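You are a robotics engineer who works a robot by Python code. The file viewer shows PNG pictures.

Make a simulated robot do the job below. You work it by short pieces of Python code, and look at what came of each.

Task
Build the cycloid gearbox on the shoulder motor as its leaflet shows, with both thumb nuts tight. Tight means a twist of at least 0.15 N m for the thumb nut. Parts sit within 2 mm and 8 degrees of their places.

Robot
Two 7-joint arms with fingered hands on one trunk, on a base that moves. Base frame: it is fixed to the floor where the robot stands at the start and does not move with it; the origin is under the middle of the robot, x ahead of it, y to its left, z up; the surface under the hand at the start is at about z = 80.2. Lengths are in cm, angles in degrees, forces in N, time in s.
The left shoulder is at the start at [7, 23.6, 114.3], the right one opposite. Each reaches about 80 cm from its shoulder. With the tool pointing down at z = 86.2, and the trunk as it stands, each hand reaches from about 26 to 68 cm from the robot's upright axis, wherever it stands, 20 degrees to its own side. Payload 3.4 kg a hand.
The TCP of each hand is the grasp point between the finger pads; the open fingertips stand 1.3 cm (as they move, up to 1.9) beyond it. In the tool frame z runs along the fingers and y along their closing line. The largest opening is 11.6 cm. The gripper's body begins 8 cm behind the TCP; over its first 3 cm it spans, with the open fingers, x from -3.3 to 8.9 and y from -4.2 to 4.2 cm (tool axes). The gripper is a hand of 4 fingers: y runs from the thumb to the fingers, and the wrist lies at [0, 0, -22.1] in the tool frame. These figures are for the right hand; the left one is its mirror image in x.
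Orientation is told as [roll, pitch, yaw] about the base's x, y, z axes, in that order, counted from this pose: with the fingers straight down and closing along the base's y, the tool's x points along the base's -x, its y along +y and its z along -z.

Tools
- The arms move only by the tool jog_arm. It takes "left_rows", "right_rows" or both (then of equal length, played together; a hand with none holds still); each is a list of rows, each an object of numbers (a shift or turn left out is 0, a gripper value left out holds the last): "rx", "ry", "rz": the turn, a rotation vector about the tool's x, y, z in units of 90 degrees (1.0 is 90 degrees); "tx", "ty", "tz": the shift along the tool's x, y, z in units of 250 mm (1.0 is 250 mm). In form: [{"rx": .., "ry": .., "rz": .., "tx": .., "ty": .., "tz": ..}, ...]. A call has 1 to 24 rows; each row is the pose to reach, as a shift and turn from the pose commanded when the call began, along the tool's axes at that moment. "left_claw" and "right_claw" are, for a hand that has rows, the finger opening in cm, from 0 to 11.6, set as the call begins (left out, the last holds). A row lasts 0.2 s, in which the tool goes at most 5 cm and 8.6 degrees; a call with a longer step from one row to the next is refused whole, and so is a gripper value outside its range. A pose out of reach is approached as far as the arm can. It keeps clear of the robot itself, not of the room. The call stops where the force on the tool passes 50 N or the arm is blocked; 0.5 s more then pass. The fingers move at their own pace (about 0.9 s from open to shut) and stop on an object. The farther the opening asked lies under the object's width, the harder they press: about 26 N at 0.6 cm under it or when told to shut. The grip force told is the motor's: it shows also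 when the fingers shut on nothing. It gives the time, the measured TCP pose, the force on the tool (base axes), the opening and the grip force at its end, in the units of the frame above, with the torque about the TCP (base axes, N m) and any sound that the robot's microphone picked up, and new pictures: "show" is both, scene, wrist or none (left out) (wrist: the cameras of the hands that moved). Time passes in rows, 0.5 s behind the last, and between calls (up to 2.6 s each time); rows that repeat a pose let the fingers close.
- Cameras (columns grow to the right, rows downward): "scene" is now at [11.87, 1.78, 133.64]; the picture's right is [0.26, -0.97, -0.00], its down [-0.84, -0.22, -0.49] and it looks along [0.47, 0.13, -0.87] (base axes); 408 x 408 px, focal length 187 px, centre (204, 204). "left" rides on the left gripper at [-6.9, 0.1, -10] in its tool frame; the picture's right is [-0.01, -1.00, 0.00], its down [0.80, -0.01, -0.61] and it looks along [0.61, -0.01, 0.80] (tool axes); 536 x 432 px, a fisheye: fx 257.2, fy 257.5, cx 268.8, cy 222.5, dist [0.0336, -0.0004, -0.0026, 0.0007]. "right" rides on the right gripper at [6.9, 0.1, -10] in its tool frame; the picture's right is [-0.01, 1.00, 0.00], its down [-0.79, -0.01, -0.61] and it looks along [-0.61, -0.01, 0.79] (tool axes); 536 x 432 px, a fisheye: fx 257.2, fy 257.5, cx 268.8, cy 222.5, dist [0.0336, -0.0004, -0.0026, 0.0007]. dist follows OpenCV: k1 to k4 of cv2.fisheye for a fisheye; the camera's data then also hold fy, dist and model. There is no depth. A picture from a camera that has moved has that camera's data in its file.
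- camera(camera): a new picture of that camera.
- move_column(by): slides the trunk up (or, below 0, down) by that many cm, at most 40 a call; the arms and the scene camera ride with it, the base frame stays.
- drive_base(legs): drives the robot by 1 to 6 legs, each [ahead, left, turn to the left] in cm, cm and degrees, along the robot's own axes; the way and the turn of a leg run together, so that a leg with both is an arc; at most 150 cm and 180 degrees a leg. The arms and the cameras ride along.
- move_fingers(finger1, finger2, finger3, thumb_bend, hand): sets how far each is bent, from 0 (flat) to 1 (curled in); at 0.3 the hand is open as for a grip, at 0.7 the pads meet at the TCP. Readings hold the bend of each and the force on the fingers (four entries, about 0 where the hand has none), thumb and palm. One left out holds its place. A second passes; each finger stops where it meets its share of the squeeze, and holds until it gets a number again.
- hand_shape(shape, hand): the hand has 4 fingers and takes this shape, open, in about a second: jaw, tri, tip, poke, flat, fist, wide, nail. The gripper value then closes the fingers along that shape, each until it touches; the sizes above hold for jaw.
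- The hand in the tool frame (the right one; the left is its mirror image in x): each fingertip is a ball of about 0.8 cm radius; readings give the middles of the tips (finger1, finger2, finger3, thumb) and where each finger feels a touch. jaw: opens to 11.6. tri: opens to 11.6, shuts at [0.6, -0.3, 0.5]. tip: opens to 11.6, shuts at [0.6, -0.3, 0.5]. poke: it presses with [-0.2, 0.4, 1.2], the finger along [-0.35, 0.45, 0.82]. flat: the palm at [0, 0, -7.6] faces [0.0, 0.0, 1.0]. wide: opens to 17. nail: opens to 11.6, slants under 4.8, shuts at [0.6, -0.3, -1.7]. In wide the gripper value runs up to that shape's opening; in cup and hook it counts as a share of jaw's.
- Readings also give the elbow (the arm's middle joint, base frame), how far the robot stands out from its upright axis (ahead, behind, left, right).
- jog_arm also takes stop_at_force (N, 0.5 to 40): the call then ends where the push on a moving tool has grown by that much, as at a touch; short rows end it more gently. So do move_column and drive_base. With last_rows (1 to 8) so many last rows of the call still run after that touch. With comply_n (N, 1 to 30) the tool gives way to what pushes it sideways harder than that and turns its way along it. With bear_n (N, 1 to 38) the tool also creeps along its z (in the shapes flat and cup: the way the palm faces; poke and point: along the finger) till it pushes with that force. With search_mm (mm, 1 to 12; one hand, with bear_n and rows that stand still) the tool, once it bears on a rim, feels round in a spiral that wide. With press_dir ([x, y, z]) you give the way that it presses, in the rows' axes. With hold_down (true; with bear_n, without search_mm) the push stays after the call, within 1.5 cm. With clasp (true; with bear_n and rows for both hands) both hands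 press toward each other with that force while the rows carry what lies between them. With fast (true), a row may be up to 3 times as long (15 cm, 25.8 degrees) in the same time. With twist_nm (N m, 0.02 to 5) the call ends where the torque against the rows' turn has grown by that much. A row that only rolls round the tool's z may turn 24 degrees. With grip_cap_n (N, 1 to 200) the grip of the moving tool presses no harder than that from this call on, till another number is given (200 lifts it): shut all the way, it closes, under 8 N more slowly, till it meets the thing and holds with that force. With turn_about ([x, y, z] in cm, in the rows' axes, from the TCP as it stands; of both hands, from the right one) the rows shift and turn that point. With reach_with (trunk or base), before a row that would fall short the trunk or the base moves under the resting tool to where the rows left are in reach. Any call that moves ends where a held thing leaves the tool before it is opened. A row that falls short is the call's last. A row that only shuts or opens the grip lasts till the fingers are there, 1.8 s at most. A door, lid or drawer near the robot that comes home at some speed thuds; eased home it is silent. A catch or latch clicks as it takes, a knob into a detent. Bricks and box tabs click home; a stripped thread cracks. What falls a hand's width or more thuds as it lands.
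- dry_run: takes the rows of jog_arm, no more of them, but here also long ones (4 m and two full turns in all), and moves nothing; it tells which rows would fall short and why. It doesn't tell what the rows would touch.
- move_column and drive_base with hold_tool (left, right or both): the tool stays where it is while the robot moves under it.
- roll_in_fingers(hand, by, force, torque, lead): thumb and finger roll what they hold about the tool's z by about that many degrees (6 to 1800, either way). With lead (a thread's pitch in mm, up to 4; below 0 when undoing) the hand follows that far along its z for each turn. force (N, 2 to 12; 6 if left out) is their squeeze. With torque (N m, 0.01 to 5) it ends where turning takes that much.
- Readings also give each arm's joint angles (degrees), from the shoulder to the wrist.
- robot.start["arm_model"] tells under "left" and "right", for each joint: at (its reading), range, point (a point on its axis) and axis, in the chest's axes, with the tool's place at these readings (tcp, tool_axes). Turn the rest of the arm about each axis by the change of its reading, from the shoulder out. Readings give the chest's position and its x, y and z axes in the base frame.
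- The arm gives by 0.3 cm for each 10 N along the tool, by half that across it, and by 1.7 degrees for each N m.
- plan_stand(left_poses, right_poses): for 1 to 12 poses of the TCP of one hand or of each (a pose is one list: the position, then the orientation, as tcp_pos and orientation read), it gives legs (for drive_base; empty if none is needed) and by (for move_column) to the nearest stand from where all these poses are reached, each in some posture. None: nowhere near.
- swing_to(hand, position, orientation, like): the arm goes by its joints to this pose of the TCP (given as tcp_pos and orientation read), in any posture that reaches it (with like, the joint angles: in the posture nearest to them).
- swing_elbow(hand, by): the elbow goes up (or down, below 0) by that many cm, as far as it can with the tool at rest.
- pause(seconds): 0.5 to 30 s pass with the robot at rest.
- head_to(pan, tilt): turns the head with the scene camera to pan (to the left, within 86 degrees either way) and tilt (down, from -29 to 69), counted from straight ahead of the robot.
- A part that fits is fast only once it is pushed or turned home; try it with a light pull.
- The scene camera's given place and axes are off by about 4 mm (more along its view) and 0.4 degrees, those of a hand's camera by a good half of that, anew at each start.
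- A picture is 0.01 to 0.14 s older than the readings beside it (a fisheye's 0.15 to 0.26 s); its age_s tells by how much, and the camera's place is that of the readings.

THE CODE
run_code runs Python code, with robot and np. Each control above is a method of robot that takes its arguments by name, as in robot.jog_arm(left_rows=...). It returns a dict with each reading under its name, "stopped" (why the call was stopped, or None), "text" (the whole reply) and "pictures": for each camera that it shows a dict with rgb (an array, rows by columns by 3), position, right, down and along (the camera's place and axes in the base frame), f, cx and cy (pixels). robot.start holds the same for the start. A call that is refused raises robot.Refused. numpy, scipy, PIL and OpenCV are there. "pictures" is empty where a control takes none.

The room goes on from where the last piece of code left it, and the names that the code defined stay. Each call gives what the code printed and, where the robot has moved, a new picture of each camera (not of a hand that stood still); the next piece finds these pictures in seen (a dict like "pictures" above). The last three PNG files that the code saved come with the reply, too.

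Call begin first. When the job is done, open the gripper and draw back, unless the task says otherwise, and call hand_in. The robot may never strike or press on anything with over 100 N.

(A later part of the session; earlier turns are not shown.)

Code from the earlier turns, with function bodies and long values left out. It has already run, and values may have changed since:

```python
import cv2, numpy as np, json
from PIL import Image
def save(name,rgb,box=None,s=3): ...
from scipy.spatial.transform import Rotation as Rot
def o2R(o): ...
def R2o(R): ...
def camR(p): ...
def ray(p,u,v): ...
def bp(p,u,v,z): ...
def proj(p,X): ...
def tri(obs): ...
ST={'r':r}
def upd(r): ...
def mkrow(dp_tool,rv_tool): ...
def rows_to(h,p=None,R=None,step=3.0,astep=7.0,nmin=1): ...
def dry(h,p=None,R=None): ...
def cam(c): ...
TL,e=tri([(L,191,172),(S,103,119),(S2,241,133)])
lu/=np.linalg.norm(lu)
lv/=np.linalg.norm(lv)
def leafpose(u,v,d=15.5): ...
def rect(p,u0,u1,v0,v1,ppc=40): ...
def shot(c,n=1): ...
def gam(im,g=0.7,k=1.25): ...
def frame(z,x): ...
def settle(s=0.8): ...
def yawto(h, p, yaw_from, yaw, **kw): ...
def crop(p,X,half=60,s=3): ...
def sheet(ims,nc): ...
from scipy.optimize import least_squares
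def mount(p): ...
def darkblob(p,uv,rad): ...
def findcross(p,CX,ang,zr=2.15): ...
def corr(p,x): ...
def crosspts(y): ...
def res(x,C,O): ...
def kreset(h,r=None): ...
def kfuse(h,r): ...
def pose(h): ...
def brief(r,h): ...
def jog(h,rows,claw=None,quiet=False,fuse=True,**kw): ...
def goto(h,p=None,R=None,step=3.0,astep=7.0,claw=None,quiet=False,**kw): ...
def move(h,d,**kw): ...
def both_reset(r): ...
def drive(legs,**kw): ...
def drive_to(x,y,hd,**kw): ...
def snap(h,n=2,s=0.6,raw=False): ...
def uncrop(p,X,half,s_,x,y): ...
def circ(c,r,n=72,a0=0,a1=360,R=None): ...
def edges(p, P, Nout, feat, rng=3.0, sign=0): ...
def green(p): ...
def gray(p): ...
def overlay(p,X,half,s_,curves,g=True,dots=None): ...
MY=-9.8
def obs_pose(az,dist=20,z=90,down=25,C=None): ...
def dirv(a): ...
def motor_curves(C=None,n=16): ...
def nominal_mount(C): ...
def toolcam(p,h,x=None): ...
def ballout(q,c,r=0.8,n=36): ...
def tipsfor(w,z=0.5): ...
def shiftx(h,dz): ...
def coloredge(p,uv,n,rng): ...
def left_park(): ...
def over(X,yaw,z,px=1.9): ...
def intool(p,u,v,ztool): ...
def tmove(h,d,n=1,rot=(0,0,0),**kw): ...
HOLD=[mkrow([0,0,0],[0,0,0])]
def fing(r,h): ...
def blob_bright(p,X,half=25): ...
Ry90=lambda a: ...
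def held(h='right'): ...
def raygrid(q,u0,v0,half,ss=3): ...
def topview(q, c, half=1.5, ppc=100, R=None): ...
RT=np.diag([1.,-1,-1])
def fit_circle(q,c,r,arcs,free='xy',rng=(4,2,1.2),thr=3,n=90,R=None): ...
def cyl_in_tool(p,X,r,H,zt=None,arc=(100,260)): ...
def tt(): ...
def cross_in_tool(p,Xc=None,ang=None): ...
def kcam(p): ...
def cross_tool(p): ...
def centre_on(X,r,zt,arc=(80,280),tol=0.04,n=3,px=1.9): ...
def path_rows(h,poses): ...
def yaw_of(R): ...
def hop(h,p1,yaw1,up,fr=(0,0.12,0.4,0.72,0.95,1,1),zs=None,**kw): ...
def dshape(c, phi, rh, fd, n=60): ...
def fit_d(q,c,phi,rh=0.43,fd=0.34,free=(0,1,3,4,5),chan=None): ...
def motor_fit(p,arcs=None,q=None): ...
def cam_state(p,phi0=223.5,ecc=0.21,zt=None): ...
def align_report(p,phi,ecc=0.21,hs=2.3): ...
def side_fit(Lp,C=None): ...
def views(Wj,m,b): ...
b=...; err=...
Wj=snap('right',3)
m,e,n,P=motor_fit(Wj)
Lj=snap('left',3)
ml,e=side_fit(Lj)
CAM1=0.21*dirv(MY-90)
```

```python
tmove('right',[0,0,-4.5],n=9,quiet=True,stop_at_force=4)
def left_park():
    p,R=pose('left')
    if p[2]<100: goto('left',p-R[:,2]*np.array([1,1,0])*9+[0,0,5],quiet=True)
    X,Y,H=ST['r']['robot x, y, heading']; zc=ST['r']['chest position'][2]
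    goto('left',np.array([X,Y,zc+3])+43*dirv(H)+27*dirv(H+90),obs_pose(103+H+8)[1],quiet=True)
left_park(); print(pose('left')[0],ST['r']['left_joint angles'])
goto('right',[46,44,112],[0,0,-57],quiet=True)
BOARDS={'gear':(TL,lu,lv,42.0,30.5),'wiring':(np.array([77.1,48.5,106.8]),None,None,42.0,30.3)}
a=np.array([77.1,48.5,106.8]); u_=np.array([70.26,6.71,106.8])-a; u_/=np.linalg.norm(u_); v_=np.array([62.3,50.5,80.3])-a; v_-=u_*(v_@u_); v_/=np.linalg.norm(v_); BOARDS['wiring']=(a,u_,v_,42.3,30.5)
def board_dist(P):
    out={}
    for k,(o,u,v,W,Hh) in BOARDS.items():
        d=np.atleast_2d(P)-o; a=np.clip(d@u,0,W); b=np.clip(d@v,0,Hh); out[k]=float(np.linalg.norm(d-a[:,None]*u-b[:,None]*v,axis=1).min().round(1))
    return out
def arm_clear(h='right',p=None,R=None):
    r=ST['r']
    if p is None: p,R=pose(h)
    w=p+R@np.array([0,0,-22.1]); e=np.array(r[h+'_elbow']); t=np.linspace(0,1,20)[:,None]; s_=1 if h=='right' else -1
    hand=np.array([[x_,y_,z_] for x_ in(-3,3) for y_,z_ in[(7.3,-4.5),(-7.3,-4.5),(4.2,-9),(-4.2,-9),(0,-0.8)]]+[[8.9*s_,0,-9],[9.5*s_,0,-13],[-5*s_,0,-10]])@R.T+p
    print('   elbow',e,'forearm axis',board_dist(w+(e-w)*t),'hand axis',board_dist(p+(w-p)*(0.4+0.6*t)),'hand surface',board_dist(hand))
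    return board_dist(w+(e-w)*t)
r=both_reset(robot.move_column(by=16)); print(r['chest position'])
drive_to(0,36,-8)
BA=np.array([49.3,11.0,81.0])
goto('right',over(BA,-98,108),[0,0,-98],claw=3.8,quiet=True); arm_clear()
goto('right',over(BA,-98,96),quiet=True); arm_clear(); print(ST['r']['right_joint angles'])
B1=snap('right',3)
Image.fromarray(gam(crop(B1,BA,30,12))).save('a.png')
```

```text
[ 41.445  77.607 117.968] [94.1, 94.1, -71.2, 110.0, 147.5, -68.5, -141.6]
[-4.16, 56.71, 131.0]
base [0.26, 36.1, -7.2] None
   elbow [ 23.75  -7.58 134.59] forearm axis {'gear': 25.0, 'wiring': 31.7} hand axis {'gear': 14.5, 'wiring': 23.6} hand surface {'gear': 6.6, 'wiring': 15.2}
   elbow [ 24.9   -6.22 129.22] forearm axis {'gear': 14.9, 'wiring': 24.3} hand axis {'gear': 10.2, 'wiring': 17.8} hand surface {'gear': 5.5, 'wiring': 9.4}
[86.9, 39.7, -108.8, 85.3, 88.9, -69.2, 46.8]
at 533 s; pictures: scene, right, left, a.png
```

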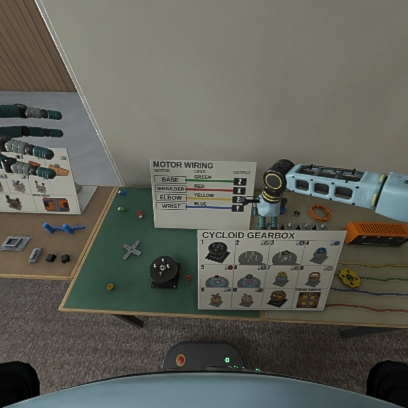

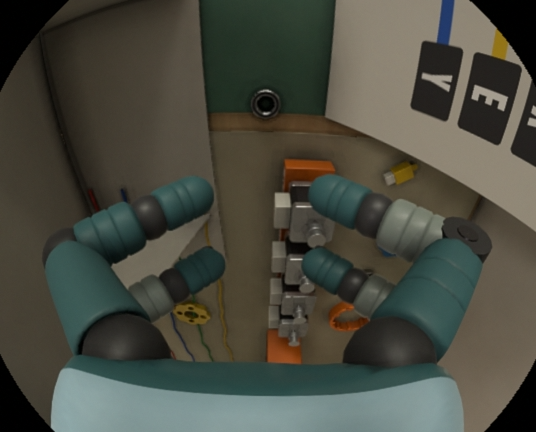

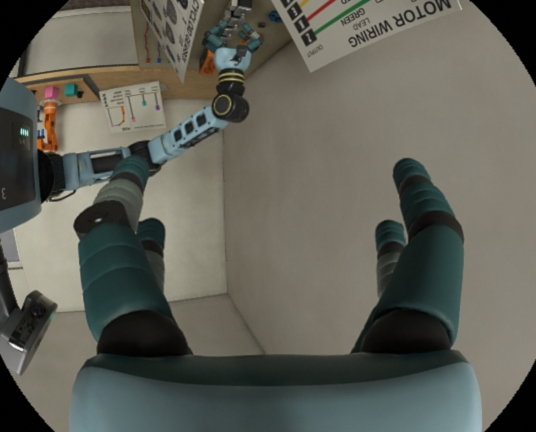

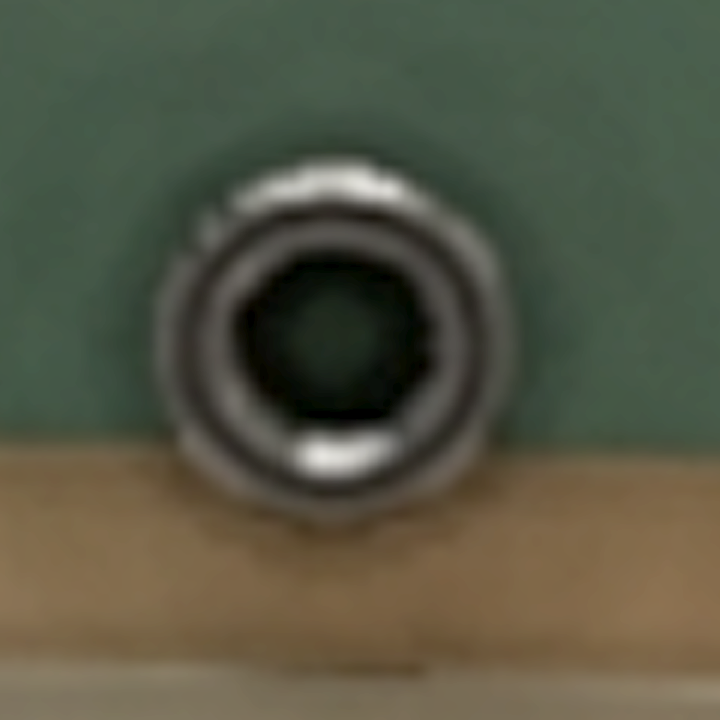

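```python
BA=bp(B1,*uncrop(B1,BA,30,12,335,350),81.0); print(BA)
print('board corner',bp(B1,326,119,80.3),'rack plate',bp(B1,284,160,80.8),bp(B1,333,161,80.8),'motor top',bp(B1,292,203,87.2),bp(B1,334,205,87.2),'conn',bp(B1,274,203,85.5))
goto('right',over(BA,-150,96),[0,0,-150],quiet=True); arm_clear()
goto('right',over(BA,-200,96),[0,0,-200],quiet=True); arm_clear()
for z in (90,85,82):
    goto('right',over(BA,-200,z),step=1.5,stop_at_force=4,quiet=True); d=arm_clear()
    if d['gear']<6.5: break
print(ST['r']['right_joint angles'])
B2=snap('right',3)
Image.fromarray(overlay(kcam(B2),BA,50,8,[circ(BA,1.4,36)])).save('a.png')
```

```text
[49.116 11.111 81.   ]
board corner [54.942  8.784 80.3  ] rack plate [50.199  4.949 80.8  ] [55.432  4.221 80.8  ] motor top [50.421  3.662 87.2  ] [54.135  2.956 87.2  ] conn [48.762  2.771 85.5  ]
   elbow [ 24.11  -6.73 129.61] forearm axis {'gear': 14.1, 'wiring': 25.6} hand axis {'gear': 8.6, 'wiring': 19.1} hand surface {'gear': 4.0, 'wiring': 11.6}
   elbow [ 24.76  -6.22 129.04] forearm axis {'gear': 14.0, 'wiring': 26.0} hand axis {'gear': 8.2, 'wiring': 19.5} hand surface {'gear': 3.4, 'wiring': 11.9}
   elbow [ 25.25  -4.51 126.08] forearm axis {'gear': 9.1, 'wiring': 23.0} hand axis {'gear': 8.2, 'wiring': 16.5} hand surface {'gear': 6.2, 'wiring': 9.0}
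   elbow [ 26.3   -2.77 123.48] forearm axis {'gear': 5.7, 'wiring': 20.5} hand axis {'gear': 8.3, 'wiring': 14.0} hand surface {'gear': 8.8, 'wiring': 6.5}
[73.4, 31.3, -110.7, 74.6, 82.6, -58.3, 150.9]
at 543 s; pictures: scene, right, a.png
```

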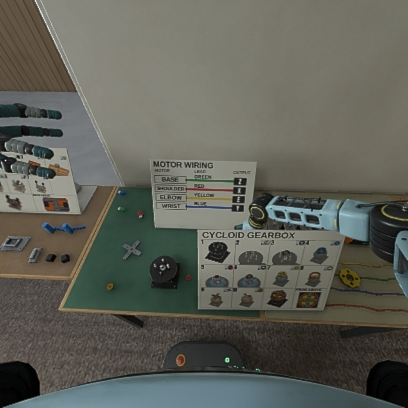

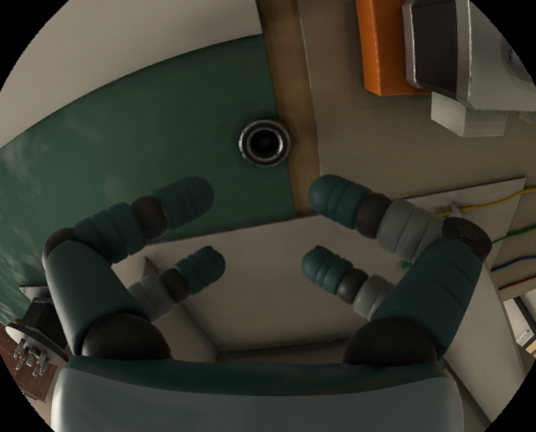

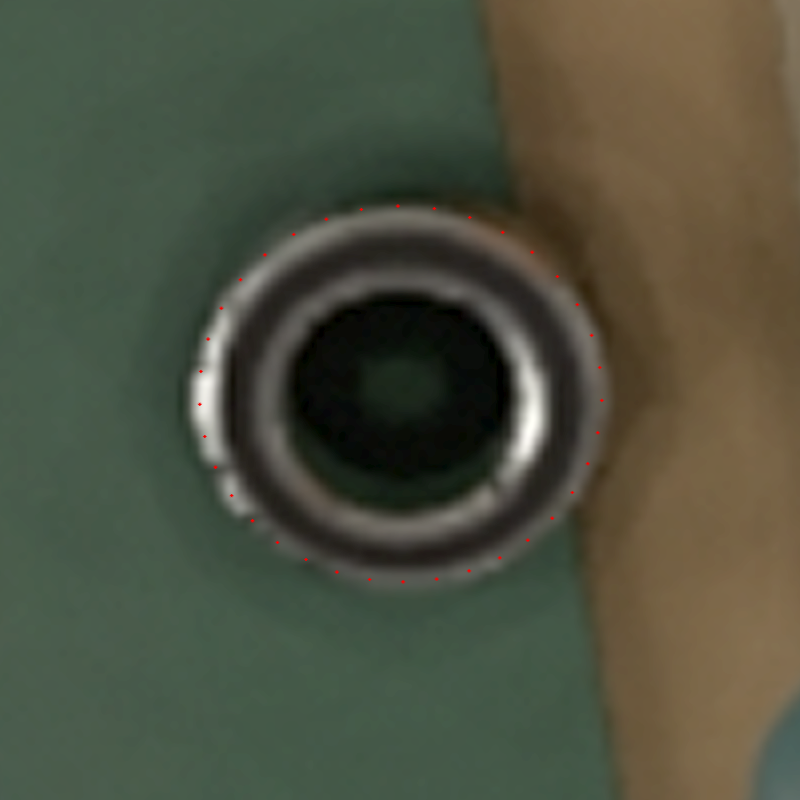

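```python
goto('right',over(BA,-200,94),quiet=True); arm_clear()
r=both_reset(robot.move_column(by=9,hold_tool='right')); print(r['stopped'],r['chest position'],r['right_tcp_pos']); arm_clear()
r=drive([[13,2,0]],hold_tool='right'); print(r['right_tcp_pos'],r['left_tcp_pos'],r['stands out']); arm_clear()
r=both_reset(robot.swing_elbow(hand='right',by=8)); print(r['stopped'],r['right_tcp_pos'],r['right_joint angles']); arm_clear()
dry('right',over(BA,-200,79.3),[0,0,-200])
```

```text
elbow [ 24.75  -5.54 127.73] forearm axis {'gear': 12.2, 'wiring': 25.0} hand axis {'gear': 8.2, 'wiring': 18.4} hand surface {'gear': 4.2, 'wiring': 10.9}
None [0.67, 36.28, 140.63] [47.37, 11.68, 93.68]
   elbow [ 26.09  -3.01 132.55] forearm axis {'gear': 12.3, 'wiring': 24.7} hand axis {'gear': 8.3, 'wiring': 18.3} hand surface {'gear': 4.4, 'wiring': 10.7}
base [13.11, 36.65, -7.0] None
[47.05, 11.83, 93.91] [58.91, 57.77, 143.11] [50.6, 26.3, 57.0, 50.1]
   elbow [ 33.06  -9.2  133.83] forearm axis {'gear': 12.2, 'wiring': 25.2} hand axis {'gear': 7.9, 'wiring': 18.7} hand surface {'gear': 4.0, 'wiring': 11.2}
None [47.1, 11.83, 93.9] [74.4, 49.4, -118.3, 108.6, 63.7, -56.8, 172.6]
   elbow [ 33.06  -9.2  133.83] forearm axis {'gear': 12.2, 'wiring': 25.1} hand axis {'gear': 8.0, 'wiring': 18.6} hand surface {'gear': 4.1, 'wiring': 11.1}
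every row is in reach
right fingertips at the last pose, as now bent (base frame): [[48.2, 8.7, 80.9], [44.6, 10.0, 81.0], [46.4, 14.8, 81.0], [50.0, 13.5, 80.9]]
at 550 s; pictures: scene, right, left
```

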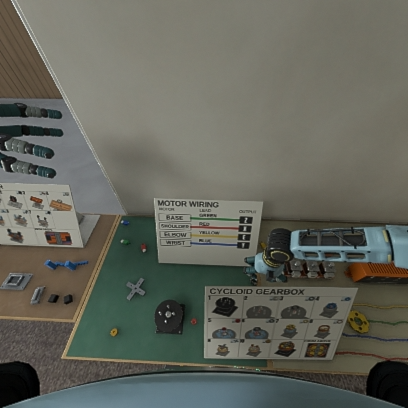

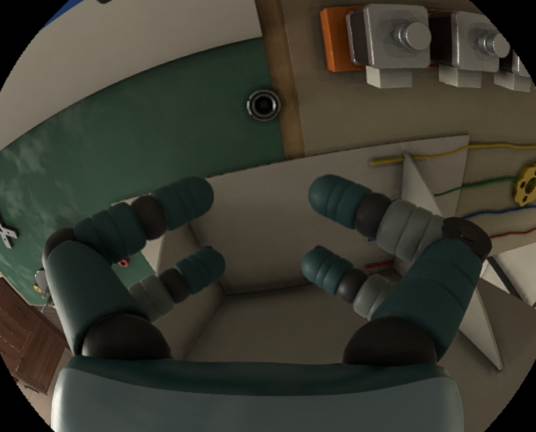

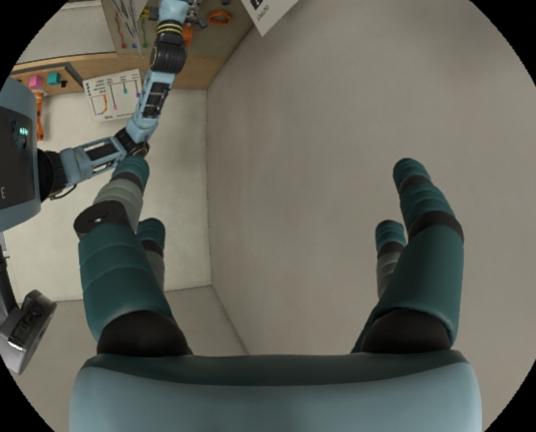

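```python
AM=robot.start['arm_model']
def fk(h,q,chest=None):
    m=AM[h]; R=np.eye(3); t=np.zeros(3); pts=[]
    for i in range(7):
        p=np.array(m['point'][i]); a=np.array(m['axis'][i]); a=a/np.linalg.norm(a); pts.append(R@p+t)
        Ri=Rot.from_rotvec(a*np.radians(q[i]-m['at'][i])).as_matrix(); t=t+R@(p-Ri@p); R=R@Ri
    p=R@np.array(m['tcp'])+t; Rt=R@np.array(m['tool_axes']).T
    if chest is None: chest=(np.array(ST['r']['chest position']),np.array(ST['r']['chest axes']).T)
    c,C=chest; return c+C@p,C@Rt,np.array(pts)@C.T+c
r=ST['r']; p,R,pts=fk('right',r['right_joint angles']); print(p,R2o(R),pts[3],r['right_elbow'],r['right_tcp_pos'],r['chest axes'])
def chest_at(x,y,hd,z): return (np.array([x,y,z])+0.4*dirv(hd),Rot.from_euler('z',hd,degrees=True).as_matrix())
def ik(h,p,R,q0,j3=None,chest=None):
    lo,hi=np.array(AM[h]['range']).T
    def f(q):
        a,B,_=fk(h,q,chest); return np.r_[a-p,np.degrees(Rot.from_matrix(R.T@B).as_rotvec())*0.5,(q[2]-j3)*0.05 if j3 is not None else 0,(q-q0)*0.0003]
    s=least_squares(f,np.clip(q0,lo+.1,hi-.1),bounds=(lo,hi)); return s.x,np.abs(s.fun[:6]).max()
t_=np.linspace(0,1,20)[:,None]
q0=np.array(r['right_joint angles'])
for yaw,j7 in [(-185,150),(-200,-170)]:
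  for j3 in (-100,-118,-132,-146):
    q0[6]=j7; q,e=ik('right',over(BA,yaw,79.3),o2R([0,0,yaw]),q0,j3); pts=fk('right',q)[2]
    print(yaw,q.round(0),round(e,2),pts[3].round(1),board_dist(pts[5]+(pts[3]-pts[5])*t_))
```

```text
[46.859 11.78  93.985] [  0.005   0.196 160.041] [ 33.08   -8.927 133.784] [33.06, -9.2, 133.83] [47.1, 11.83, 93.9] [[0.9921, -0.1255, -0.0019], [0.1255, 0.9921, -0.0007], [0.0019, 0.0005, 1.0]]
-185 [  44.   36. -100.   75.   55.  -48.  144.] 0.0 [ 31.3  -3.4 123. ] {'gear': 4.1, 'wiring': 17.8}
-185 [  55.   33. -118.   75.   63.  -40.  150.] 0.0 [ 34.5  -2.7 125.4] {'gear': 5.3, 'wiring': 17.8}
-185 [  63.   28. -132.   75.   70.  -34.  155.] 0.0 [ 37.   -1.3 127.3] {'gear': 6.1, 'wiring': 17.8}
-185 [  70.   21. -146.   75.   77.  -26.  160.] 0.0 [ 39.4   1.1 129.1] {'gear': 6.8, 'wiring': 17.8}
-200 [  70.   22. -146.   79.   65.  -27. -172.] 1.23 [ 39.3   0.9 129.1] {'gear': 5.6, 'wiring': 19.3}
-200 [  70.   21. -147.   78.   66.  -26. -172.] 1.14 [ 39.6   1.2 129.3] {'gear': 5.7, 'wiring': 19.2}
-200 [  70.   21. -147.   78.   66.  -26. -172.] 1.14 [ 39.6   1.2 129.3] {'gear': 5.7, 'wiring': 19.2}
-200 [  70.   21. -147.   78.   66.  -26. -172.] 1.14 [ 39.6   1.2 129.3] {'gear': 5.7, 'wiring': 19.2}
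at 550 s; pictures: none, as the robot has not moved
```

```python
q0=np.array(r['right_joint angles'])
for bx,by,hd,zc in [(13,36.6,-7,140.6),(18,36,-7,140.6),(18,44,-7,140.6),(18,52,-7,140.6),(18,52,-7,132),(18,58,-20,135),(20,44,-7,143)]:
  ch=chest_at(bx,by,hd,zc); o=[]
  for j3 in (-100,-115,-130):
    q,e=ik('right',over(BA,-200,79.3),o2R([0,0,-200]),q0,j3,ch); pts=fk('right',q,ch)[2]
    o.append((int(q[2]),int(q[6]),round(e,2),board_dist(pts[5]+(pts[3]-pts[5])*t_)['gear']))
  print(bx,by,hd,zc,o)
```

```text
13 36.6 -7 140.6 [(-100, 159, np.float64(0.0), 4.2), (-115, 164, np.float64(0.0), 5.2), (-129, 170, np.float64(0.0), 6.1)]
18 36 -7 140.6 [(-100, 168, np.float64(0.0), 5.0), (-109, 171, np.float64(0.1), 5.8), (-112, 171, np.float64(0.34), 6.2)]
18 44 -7 140.6 [(-100, 156, np.float64(0.0), 4.6), (-115, 162, np.float64(0.0), 5.5), (-129, 168, np.float64(0.0), 6.3)]
18 52 -7 140.6 [(-100, 138, np.float64(0.0), 4.3), (-115, 142, np.float64(0.0), 5.0), (-129, 146, np.float64(0.0), 5.7)]
18 52 -7 132 [(-100, 143, np.float64(0.0), 3.2), (-115, 146, np.float64(0.0), 3.8), (-129, 149, np.float64(0.0), 4.6)]
18 58 -20 135 [(-100, 120, np.float64(0.0), 1.9), (-114, 122, np.float64(0.0), 2.8), (-129, 122, np.float64(0.0), 3.6)]
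20 44 -7 143 [(-100, 157, np.float64(0.0), 5.1), (-115, 164, np.float64(0.0), 5.9), (-129, 171, np.float64(0.0), 6.7)]
at 550 s; pictures: none, as the robot has not moved
```

```python
goto('right',over(BA,-195,97)+[1.5,0,0],[0,0,-195],quiet=True)
r=drive_to(18,44,-7,hold_tool='right'); print(r['right_tcp_pos'],r['left_tcp_pos'],r['right_joint angles']); arm_clear()
goto('right',over(BA,-200,88),[0,0,-200],step=1.5,quiet=True); arm_clear(); print(ST['r']['right_joint angles'])
r=both_reset(robot.swing_elbow(hand='right',by=4)); print(r['stopped'],r['right_tcp_pos'],r['right_joint angles']); arm_clear()
goto('right',over(BA,-200,84),[0,0,-200],step=1.0,quiet=True); arm_clear(); print(ST['r']['right_joint angles'])
Lp=snap('left',2); Image.fromarray(gam(crop(Lp,[42,10,106],70,6))[::-1,::-1]).save('a.png')
```

```text
base [18.09, 43.99, -7.1] None
[48.62, 11.18, 97.05] [63.85, 64.71, 142.95] [79.5, 68.3, -120.8, 117.6, 64.4, -57.1, 156.2]
   elbow [ 30.81  -6.13 136.61] forearm axis {'gear': 15.7, 'wiring': 25.3} hand axis {'gear': 9.5, 'wiring': 18.8} hand surface {'gear': 4.6, 'wiring': 11.2}
   elbow [ 32.64  -4.05 131.61] forearm axis {'gear': 8.8, 'wiring': 22.0} hand axis {'gear': 8.2, 'wiring': 15.5} hand surface {'gear': 7.3, 'wiring': 8.0}
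[61.3, 59.6, -115.4, 103.9, 55.8, -47.6, 164.1]
None [47.31, 11.66, 87.92] [77.1, 53.1, -136.4, 103.8, 58.6, -39.0, 172.2]
   elbow [ 36.32  -3.15 134.21] forearm axis {'gear': 8.8, 'wiring': 22.1} hand axis {'gear': 8.1, 'wiring': 15.5} hand surface {'gear': 7.3, 'wiring': 8.0}
   elbow [ 36.52  -1.85 130.91] forearm axis {'gear': 7.5, 'wiring': 20.1} hand axis {'gear': 8.2, 'wiring': 13.6} hand surface {'gear': 9.2, 'wiring': 6.1}
[67.1, 49.7, -129.7, 95.4, 57.8, -38.2, 170.2]
at 558 s; pictures: scene, right, left, a.png
```

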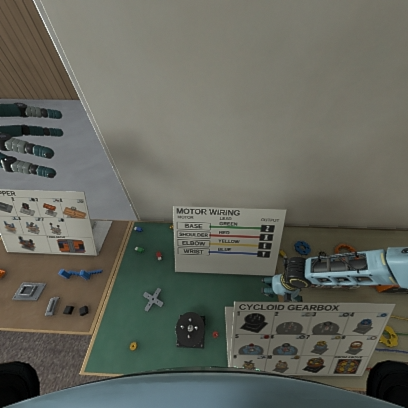

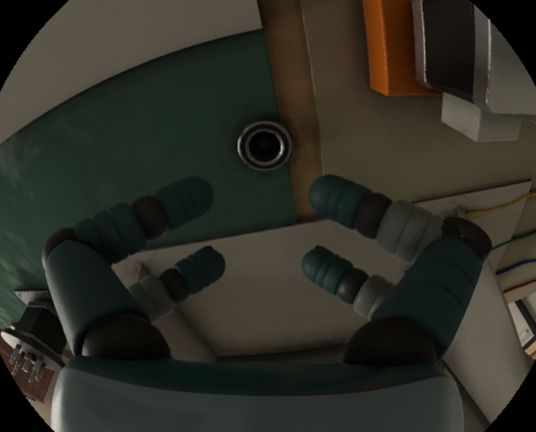

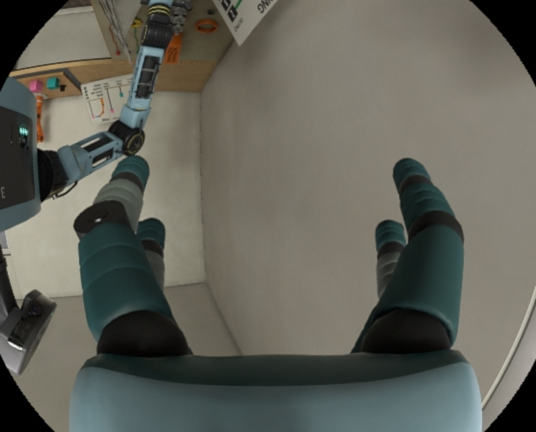

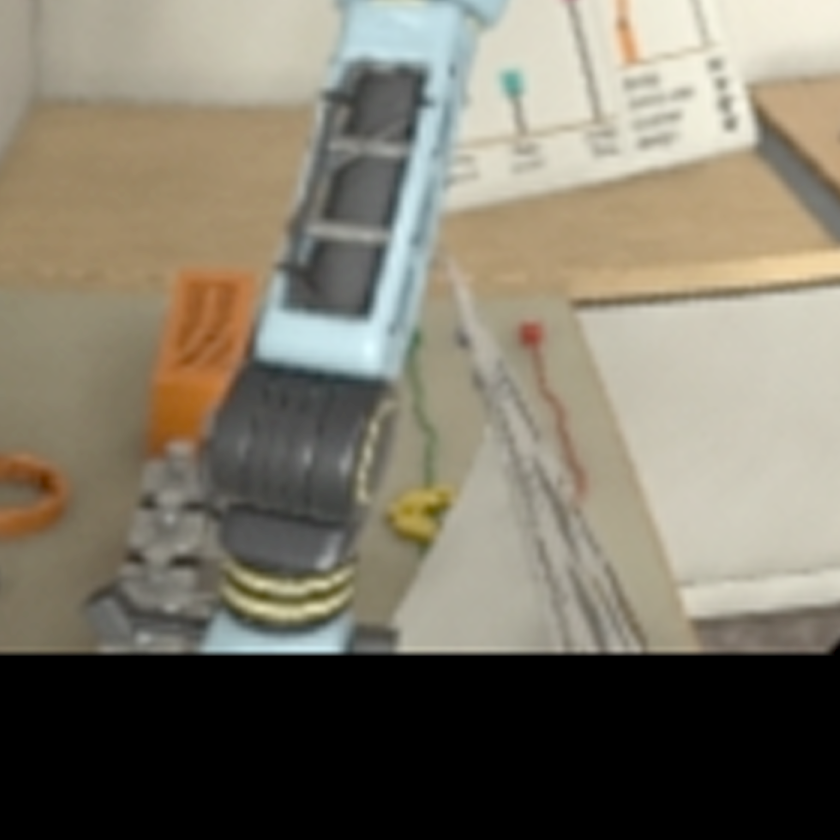

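```python
B3=snap('right',3)
goto('right',over(BA,-200,81),[0,0,-200],step=1.0,quiet=True,stop_at_force=4); d=arm_clear(); print(ST['r']['right_joint angles'])
B4=snap('right',3); q=toolcam(B4,'right'); c=B4['kR'].T@(BA-B4['kp']); y,e,n=fit_circle(q,c,1.4,[(90,270)],'xyr',rng=(5,2,1.2)); print(y,e)
if d['gear']>5:
    tmove('right',[y[0]-1.9,y[1],0.8],n=2,quiet=True,fuse=False)
    r=tmove('right',[0,0,1.3],n=13,stop_at_force=2.5); arm_clear(); fing(r,'right')
B5=snap('right',4); q=toolcam(B5,'right'); y,e,n=fit_circle(q,[1.9,0,-1.6],1.4,[(90,270)],'xyr',rng=(6,2,1.2)); print(y,e)
Image.fromarray(np.hstack([topview(q,y[:3],2,150,RT),overlay(q,y[:3],50,6,[circ(y[:3],y[3],36),circ(y[:3]+[0,0,0.8],y[3],36)])])).save('a.png')
```

```text
elbow [ 35.68  -1.17 128.11] forearm axis {'gear': 6.4, 'wiring': 18.5} hand axis {'gear': 9.0, 'wiring': 12.1} hand surface {'gear': 10.8, 'wiring': 4.5}
[56.6, 48.0, -120.5, 87.6, 56.7, -38.1, 165.7]
[ 2.065  0.014 -0.066  1.382] 0.286232879937815
t=564.3 stop=stopped in row 10 (right hand): the force on the tool changed by as much as was asked; the commanded pose now lies on the row's line, as far along as the tool got pos=[47.64, 11.82, 79.51] ori=[0.3, -0.1, 160.0] F=[0.3, -0.6, 1.1] T=[0.02, -0.03, -0.02] w=3.66 gf=0.1
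    right_touch : [None, None, None, [1.93, -2.48, -0.74]]
    stopped in row 10 (right hand) : the force on the tool changed by as much as was asked; the commanded pose now lies on the row's line, as far along as the tool got
   elbow [ 34.52  -0.52 126.53] forearm axis {'gear': 5.7, 'wiring': 17.6} hand axis {'gear': 10.0, 'wiring': 11.1} hand surface {'gear': 11.8, 'wiring': 3.6}
   ff [0.1, 0.0, 0.1, 0.0, 1.2, 0.1] tips [[1.92, 2.53, -1.67], [-1.93, 2.54, -1.71], [-2.0, -2.54, -1.7], [1.91, -2.55, -1.62]] bend [0.61, 0.61, 0.61, 0.48]
[ 1.842  0.099 -1.6    1.256] 0.0943630076016664
at 565 s; pictures: scene, right, a.png
```

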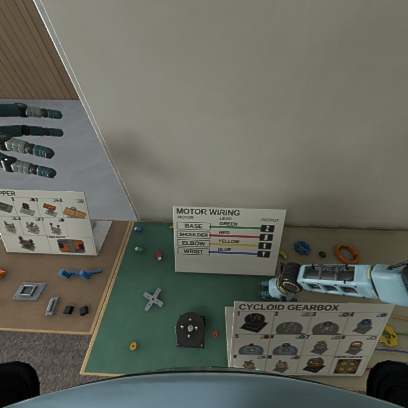

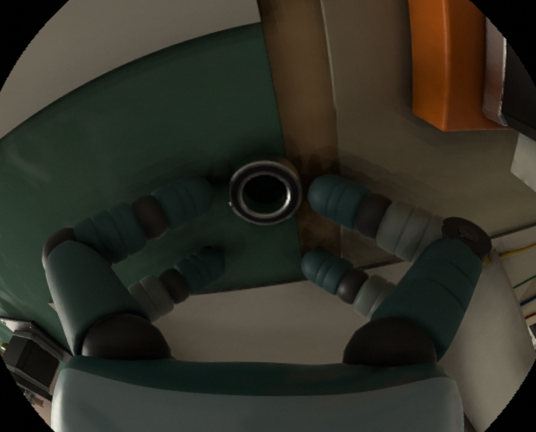

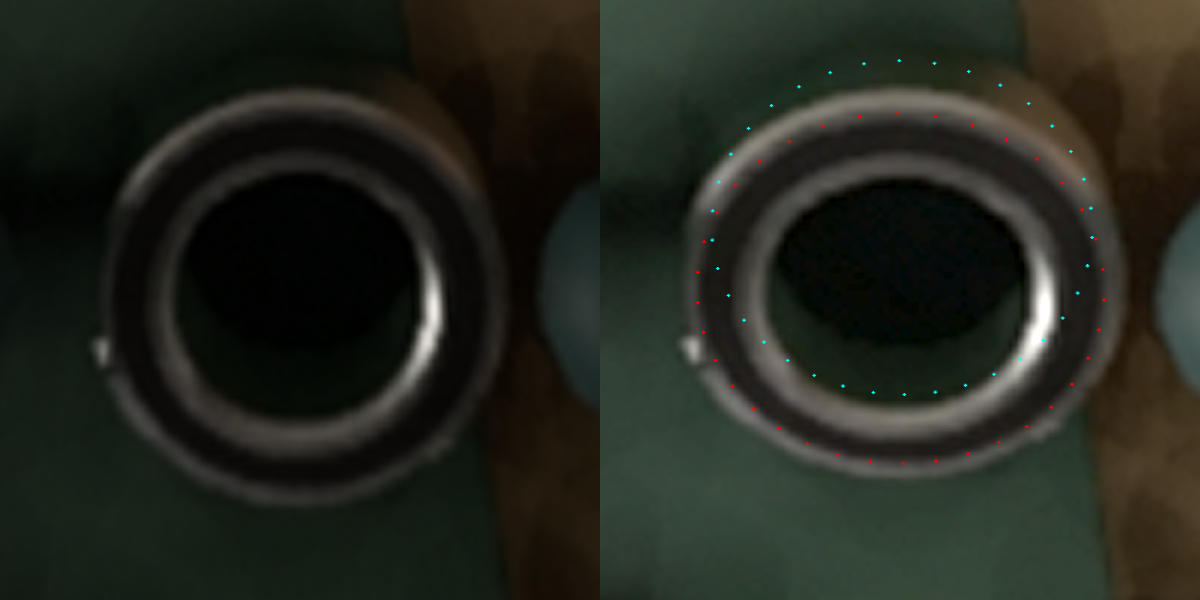

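```python
def bearing_fit(q,c,free='xy',r1=1.0,r2=1.255,mask=None,rngs=(4,2,1.2)):
    y=np.r_[c,r1,r2]; idx=[{'x':0,'y':1,'z':2,'a':3,'b':4}[k] for k in free]; g=np.log(gray(q)+8); n=72
    a=np.arange(n)*5.0; sel=np.ones(n,bool) if mask is None else mask(a)
    for rng in rngs:
        E=[]
        for r_,sg in ((y[3],-1),(y[4],1)):
            P=circ(y[:3],r_,n); e,nn,st=edges(q,P,P-y[:3],g,rng,sg); E.append((e,nn,(st>0.04)&sel))
        def f(z):
            w=y.copy(); w[idx]=z; return np.concatenate([((proj(q,circ(w[:3],w[3+i],n))-e)*nn).sum(1)[ok] for i,(e,nn,ok) in enumerate(E)])
        s=least_squares(f,y[idx],loss='soft_l1',f_scale=0.25); y[idx]=s.x
    return y,np.median(np.abs(s.fun)),len(s.fun)
for p,z in ((B5,-1.58),(B4,-0.05)):
    print(bearing_fit(toolcam(p,'right'),[1.86,0.1,z] if p is B5 else [2.06,0,z],'xyab'))
y,e,n=bearing_fit(q,[1.86,0.1,-1.58],'xyab'); BR1,BR2=y[3:]
tmove('right',[y[0]-1.9,y[1],-0.03],quiet=True,fuse=False)
p=snap('right',2); print(bearing_fit(toolcam(p,'right'),[1.9,0,-1.55],'xy',BR1,BR2))
r=jog('right',HOLD*12,claw=0,grip_cap_n=2,fuse=False); fing(r,'right'); ps=[shot('right',2)]
tmove('right',[0,0,-0.7],n=2,quiet=True); tt(); ps.append(snap('right',2))
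for i in range(2):
    move('right',[0.45,2.5,0],step=0.4,quiet=True); tt(); ps.append(snap('right',2)); arm_clear()
for p in ps: print(bearing_fit(toolcam(p,'right'),[1.9,0,-1.55],'xy',BR1,BR2))
Image.fromarray(sheet([gam(crop(toolcam(p,'right'),[1.9,0,-1.5],55,5),0.6,1.5) for p in ps],2)).save('a.png')
```

```text
(array([ 1.807,  0.094, -1.58 ,  1.027,  1.238]), np.float64(0.153086944982089), 137)
(array([ 1.926,  0.057, -0.05 ,  1.039,  1.259]), np.float64(0.27331524266139284), 144)
(array([ 1.891,  0.036, -1.55 ,  1.027,  1.238]), np.float64(0.14465199320700736), 139)
t=569.1 stop=None pos=[47.48, 11.79, 79.46] ori=[0.3, -0.1, 160.0] F=[0.1, 0.2, 0.7] T=[0.01, 0.01, 0.0] w=1.52 gf=1.8
    right_mean force : [0.02, 0.0, 0.31]
    right_touch : [[1.87, 1.37, -1.52], None, None, [1.75, -1.36, -1.45]]
   ff [2.0, 0.0, 0.1, 0.1, 2.2, 0.1] tips [[1.94, 1.97, -1.64], [-1.98, 0.75, -1.79], [-1.91, -0.72, -1.81], [1.92, -2.05, -1.69]] bend [0.66, 0.76, 0.76, 0.48]
   569.9 [1.7, 0.0, 0.0, 0.0, 1.9, 0.1] [[1.87, 1.38, -1.51], None, None, [1.78, -1.34, -1.5]] 1.52
t=571.8 stop=stopped in row 5 (right hand): the held thing left the tool; the commanded pose is now the measured one pos=[47.55, 13.03, 80.28] ori=[0.3, 0.0, 160.0] F=[0.3, 0.0, 0.1] T=[0.0, -0.01, 0.01] w=0.57 gf=0.1
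    stopped in row 5 (right hand) : the held thing left the tool; the commanded pose is now the measured one
Traceback (most recent call last):
  File "code71", line 21, in <module>
    move('right',[0.45,2.5,0],step=0.4,quiet=True); tt(); ps.append(snap('right',2)); arm_clear()
    ~~~~^^^^^^^^^^^^^^^^^^^^^^^^^^^^^^^^^^^^^^^^^^
  File "code20", line 42, in move
    def move(h,d,**kw): return goto(h,pose(h)[0]+np.array(d,float),**kw)
                               ~~~~^^^^^^^^^^^^^^^^^^^^^^^^^^^^^^^^^^^^^
  File "code20", line 38, in goto
    if 'stop_at_force' not in kw and 'twist_nm' not in kw: raise RuntimeError('move fell short or stopped')
                                                           ^^^^^^^^^^^^^^^^^^^^^^^^^^^^^^^^^^^^^^^^^^^^^^^^
RuntimeError: move fell short or stopped
at 572 s; pictures: scene, right
```

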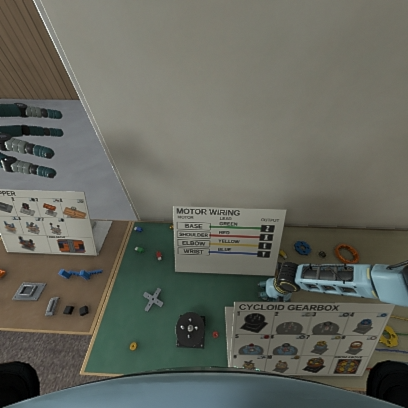

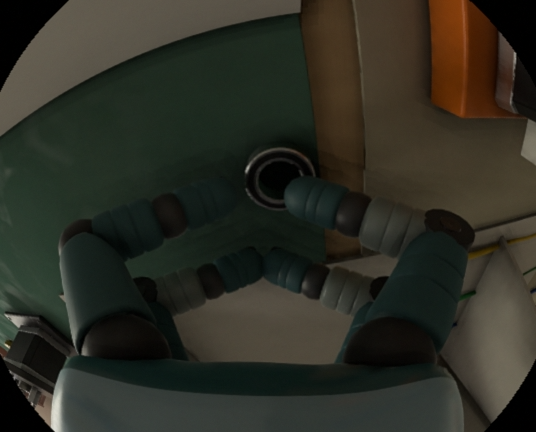

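```python
tmove('right',[0,0,-0.5],quiet=True)
r=jog('right',HOLD*4,claw=3.4,fuse=False,quiet=True)
def bear_centre(zt,guess,tol=0.07,n=3,px=1.9):
    g=np.array(list(guess)+[zt],float)
    for i in range(n):
        p=snap('right',2); y,e,k=bearing_fit(toolcam(p,'right'),g,'xy',BR1,BR2,rngs=(7,4,2,1.2)); print('   bearing in tool',y[:3],round(e,2),k,p['kp'])
        if np.hypot(y[0]-px,y[1])<tol: break
        tmove('right',[y[0]-px,y[1],0],quiet=True,fuse=False); g=np.array([px,0,zt])
    return p,y[:3]
p=snap('right',2); zt=p['kp'][2]-81.02; q=toolcam(p,'right'); c=bp(q,280,171,zt); print(c)
p,c=bear_centre(zt,c[:2],n=2)
Image.fromarray(overlay(toolcam(p,'right'),c,50,6,[circ(c,1.38,36)])).save('a.png')
```

```text
[ 2.184  0.722 -0.271]
   bearing in tool [ 1.987  0.479 -0.271] 0.4 143 [47.489 12.95  80.749]
   bearing in tool [ 1.858 -0.041 -0.271] 0.52 142 [47.407 12.47  80.752]
at 577 s; pictures: scene, right, a.png
```

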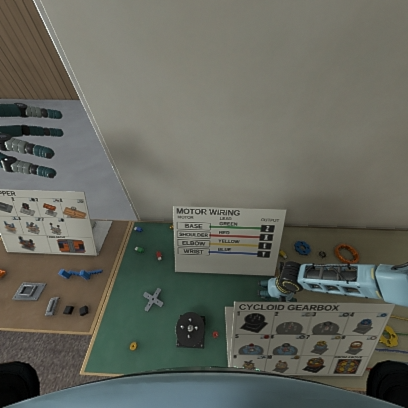

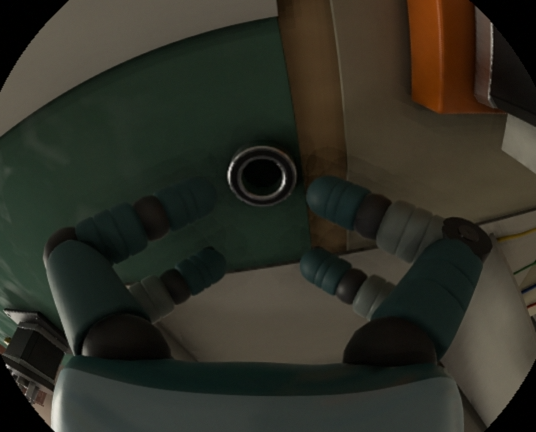

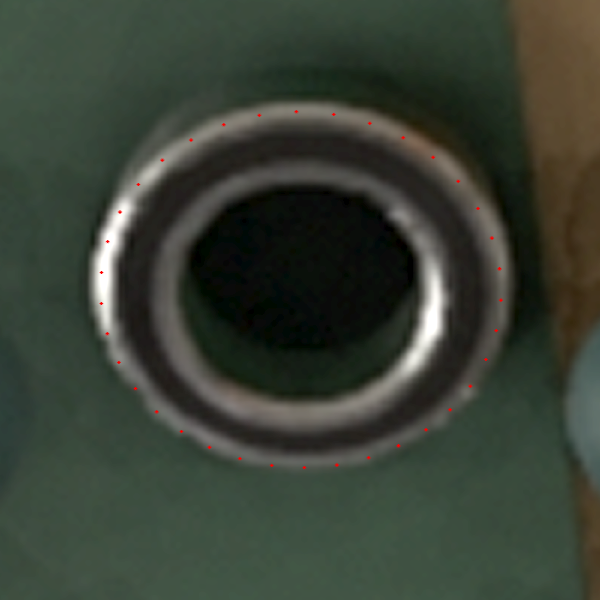

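```python
tmove('right',[0.04,0,0.7],n=2,quiet=True,fuse=False)
r=tmove('right',[0,0,0.9],n=9,stop_at_force=2,quiet=True); arm_clear()
p=snap('right',2); print('at touch',bearing_fit(toolcam(p,'right'),[1.9,0,-1.58],'xyz',BR1,BR2))
tmove('right',[0,0,-0.5],quiet=True,fuse=False)
p=snap('right',2); y,e,k=bearing_fit(toolcam(p,'right'),[1.9,0,-1.08],'xyz',BR1,BR2); print('raised',y,e)
if np.hypot(y[0]-1.9,y[1])>0.1: tmove('right',[y[0]-1.9,y[1],0],quiet=True,fuse=False)
r=jog('right',HOLD*12,claw=0,grip_cap_n=3,fuse=False); fing(r,'right'); ps=[snap('right',2)]; print(bearing_fit(toolcam(ps[-1],'right'),[1.9,0,-1.08],'xyz',BR1,BR2,mask=lambda a:np.abs(np.sin(np.radians(a)))<0.75))
Image.fromarray(gam(crop(toolcam(ps[-1],'right'),[1.9,0,-1.5],55,7),0.6,1.5)).save('a.png')
```

```text
t=580.0 stop=stopped in row 9 (right hand): the force on the tool changed by as much as was asked; the commanded pose now lies on the row's line, as far along as the tool got pos=[47.48, 12.32, 79.51] ori=[0.3, 0.0, 160.0] F=[-0.2, 0.4, 0.3] T=[-0.02, -0.01, 0.02] w=3.37 gf=0.0
    stopped in row 9 (right hand) : the force on the tool changed by as much as was asked; the commanded pose now lies on the row's line, as far along as the tool got
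   elbow [ 34.46  -0.47 126.08] forearm axis {'gear': 5.4, 'wiring': 17.8} hand axis {'gear': 9.7, 'wiring': 11.3} hand surface {'gear': 11.6, 'wiring': 3.8}
at touch (array([ 1.918, -0.05 , -1.665,  1.027,  1.238]), np.float64(0.1706013407544334), 136)
raised [ 1.962 -0.055 -1.19   1.027  1.238] 0.2095085561050437
t=584.8 stop=None pos=[47.34, 12.47, 80.07] ori=[0.3, 0.0, 160.0] F=[-1.5, -0.1, 2.0] T=[0.01, -0.04, 0.02] w=1.13 gf=2.9
    right_mean force : [0.12, 0.11, 1.11]
    right_touch : [[1.96, 1.29, -0.93], None, None, [1.73, -1.34, -1.0]]
   ff [3.0, 0.1, 0.1, 0.1, 2.8, 0.0] tips [[1.93, 1.61, -1.84], [-1.9, 0.69, -1.78], [-1.96, -0.73, -1.82], [1.87, -1.57, -1.76]] bend [0.7, 0.76, 0.76, 0.48]
(array([ 1.964, -0.032, -1.082,  1.027,  1.238]), np.float64(0.2937041401740218), 73)
at 585 s; pictures: scene, right, a.png
```

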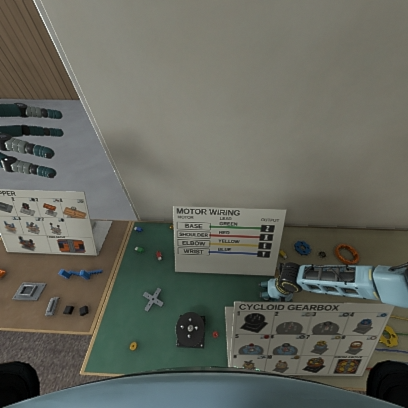

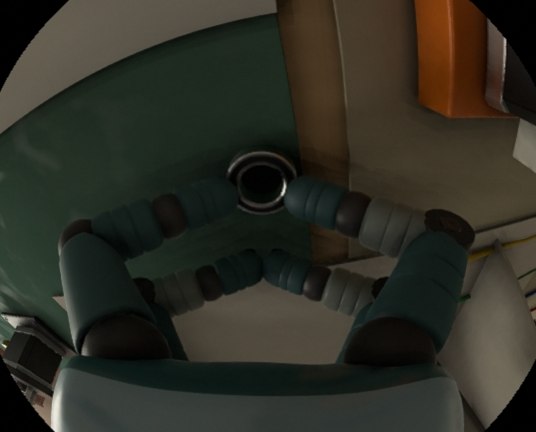

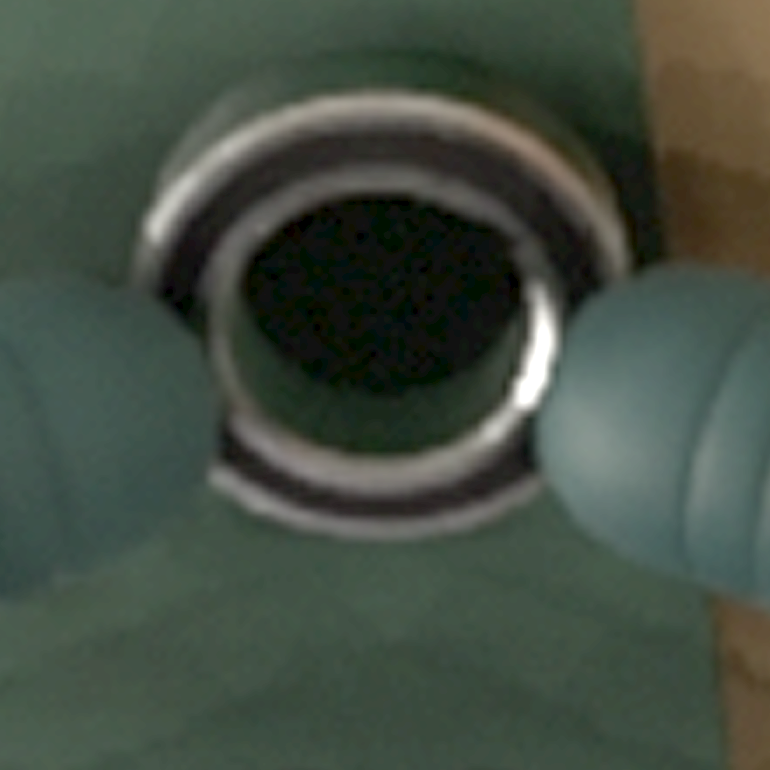

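```python
BM=lambda a:np.abs(np.sin(np.radians(a)))<0.72
def bchk(z=-1.05):
    p=snap('right',2,s=0.5); y,e,k=bearing_fit(toolcam(p,'right'),[1.93,0,z],'xyz',BR1,BR2,mask=BM); print('   ',y[:3],round(e,2)); return p
ps=[]
r=tmove('right',[0,0,-0.7],n=2,quiet=True); tt(); ps.append(bchk())
for i in range(3):
    if r['stopped']: break
    rows=[mkrow([0,-x_,0],[0,0,0]) for x_ in [0.5,1,1.5,2,1.5,1,0.5,0]]*(i+1)
    r=jog('right',rows,quiet=True); tt(); ps.append(bchk())
Image.fromarray(sheet([gam(crop(toolcam(p,'right'),[1.9,0,-1.5],55,5),0.6,1.5) for p in ps],2)).save('a.png')
```

```text
586.3 [2.0, 0.0, 0.0, 0.0, 2.0, 0.1] [[1.99, 1.46, -0.88], None, None, [1.83, -1.44, -0.82]] 1.16
    [ 1.924 -0.037 -0.974] 0.21
   588.7 [2.5, 0.0, 0.0, 0.0, 2.4, 0.1] [[2.0, 1.35, -0.9], None, None, [1.9, -1.47, -0.89]] 1.1
    [ 1.919 -0.061 -0.967] 0.24
   592.8 [2.4, 0.0, 0.0, 0.1, 2.4, 0.0] [[2.02, 1.28, -0.94], None, None, [1.88, -1.39, -0.92]] 1.09
    [ 1.914 -0.065 -0.95 ] 0.25
   598.4 [2.4, 0.0, 0.0, 0.1, 2.4, 0.0] [[2.04, 1.36, -0.87], None, None, [1.87, -1.39, -0.89]] 1.09
    [ 1.919 -0.063 -0.957] 0.2
at 599 s; pictures: scene, right, a.png
```

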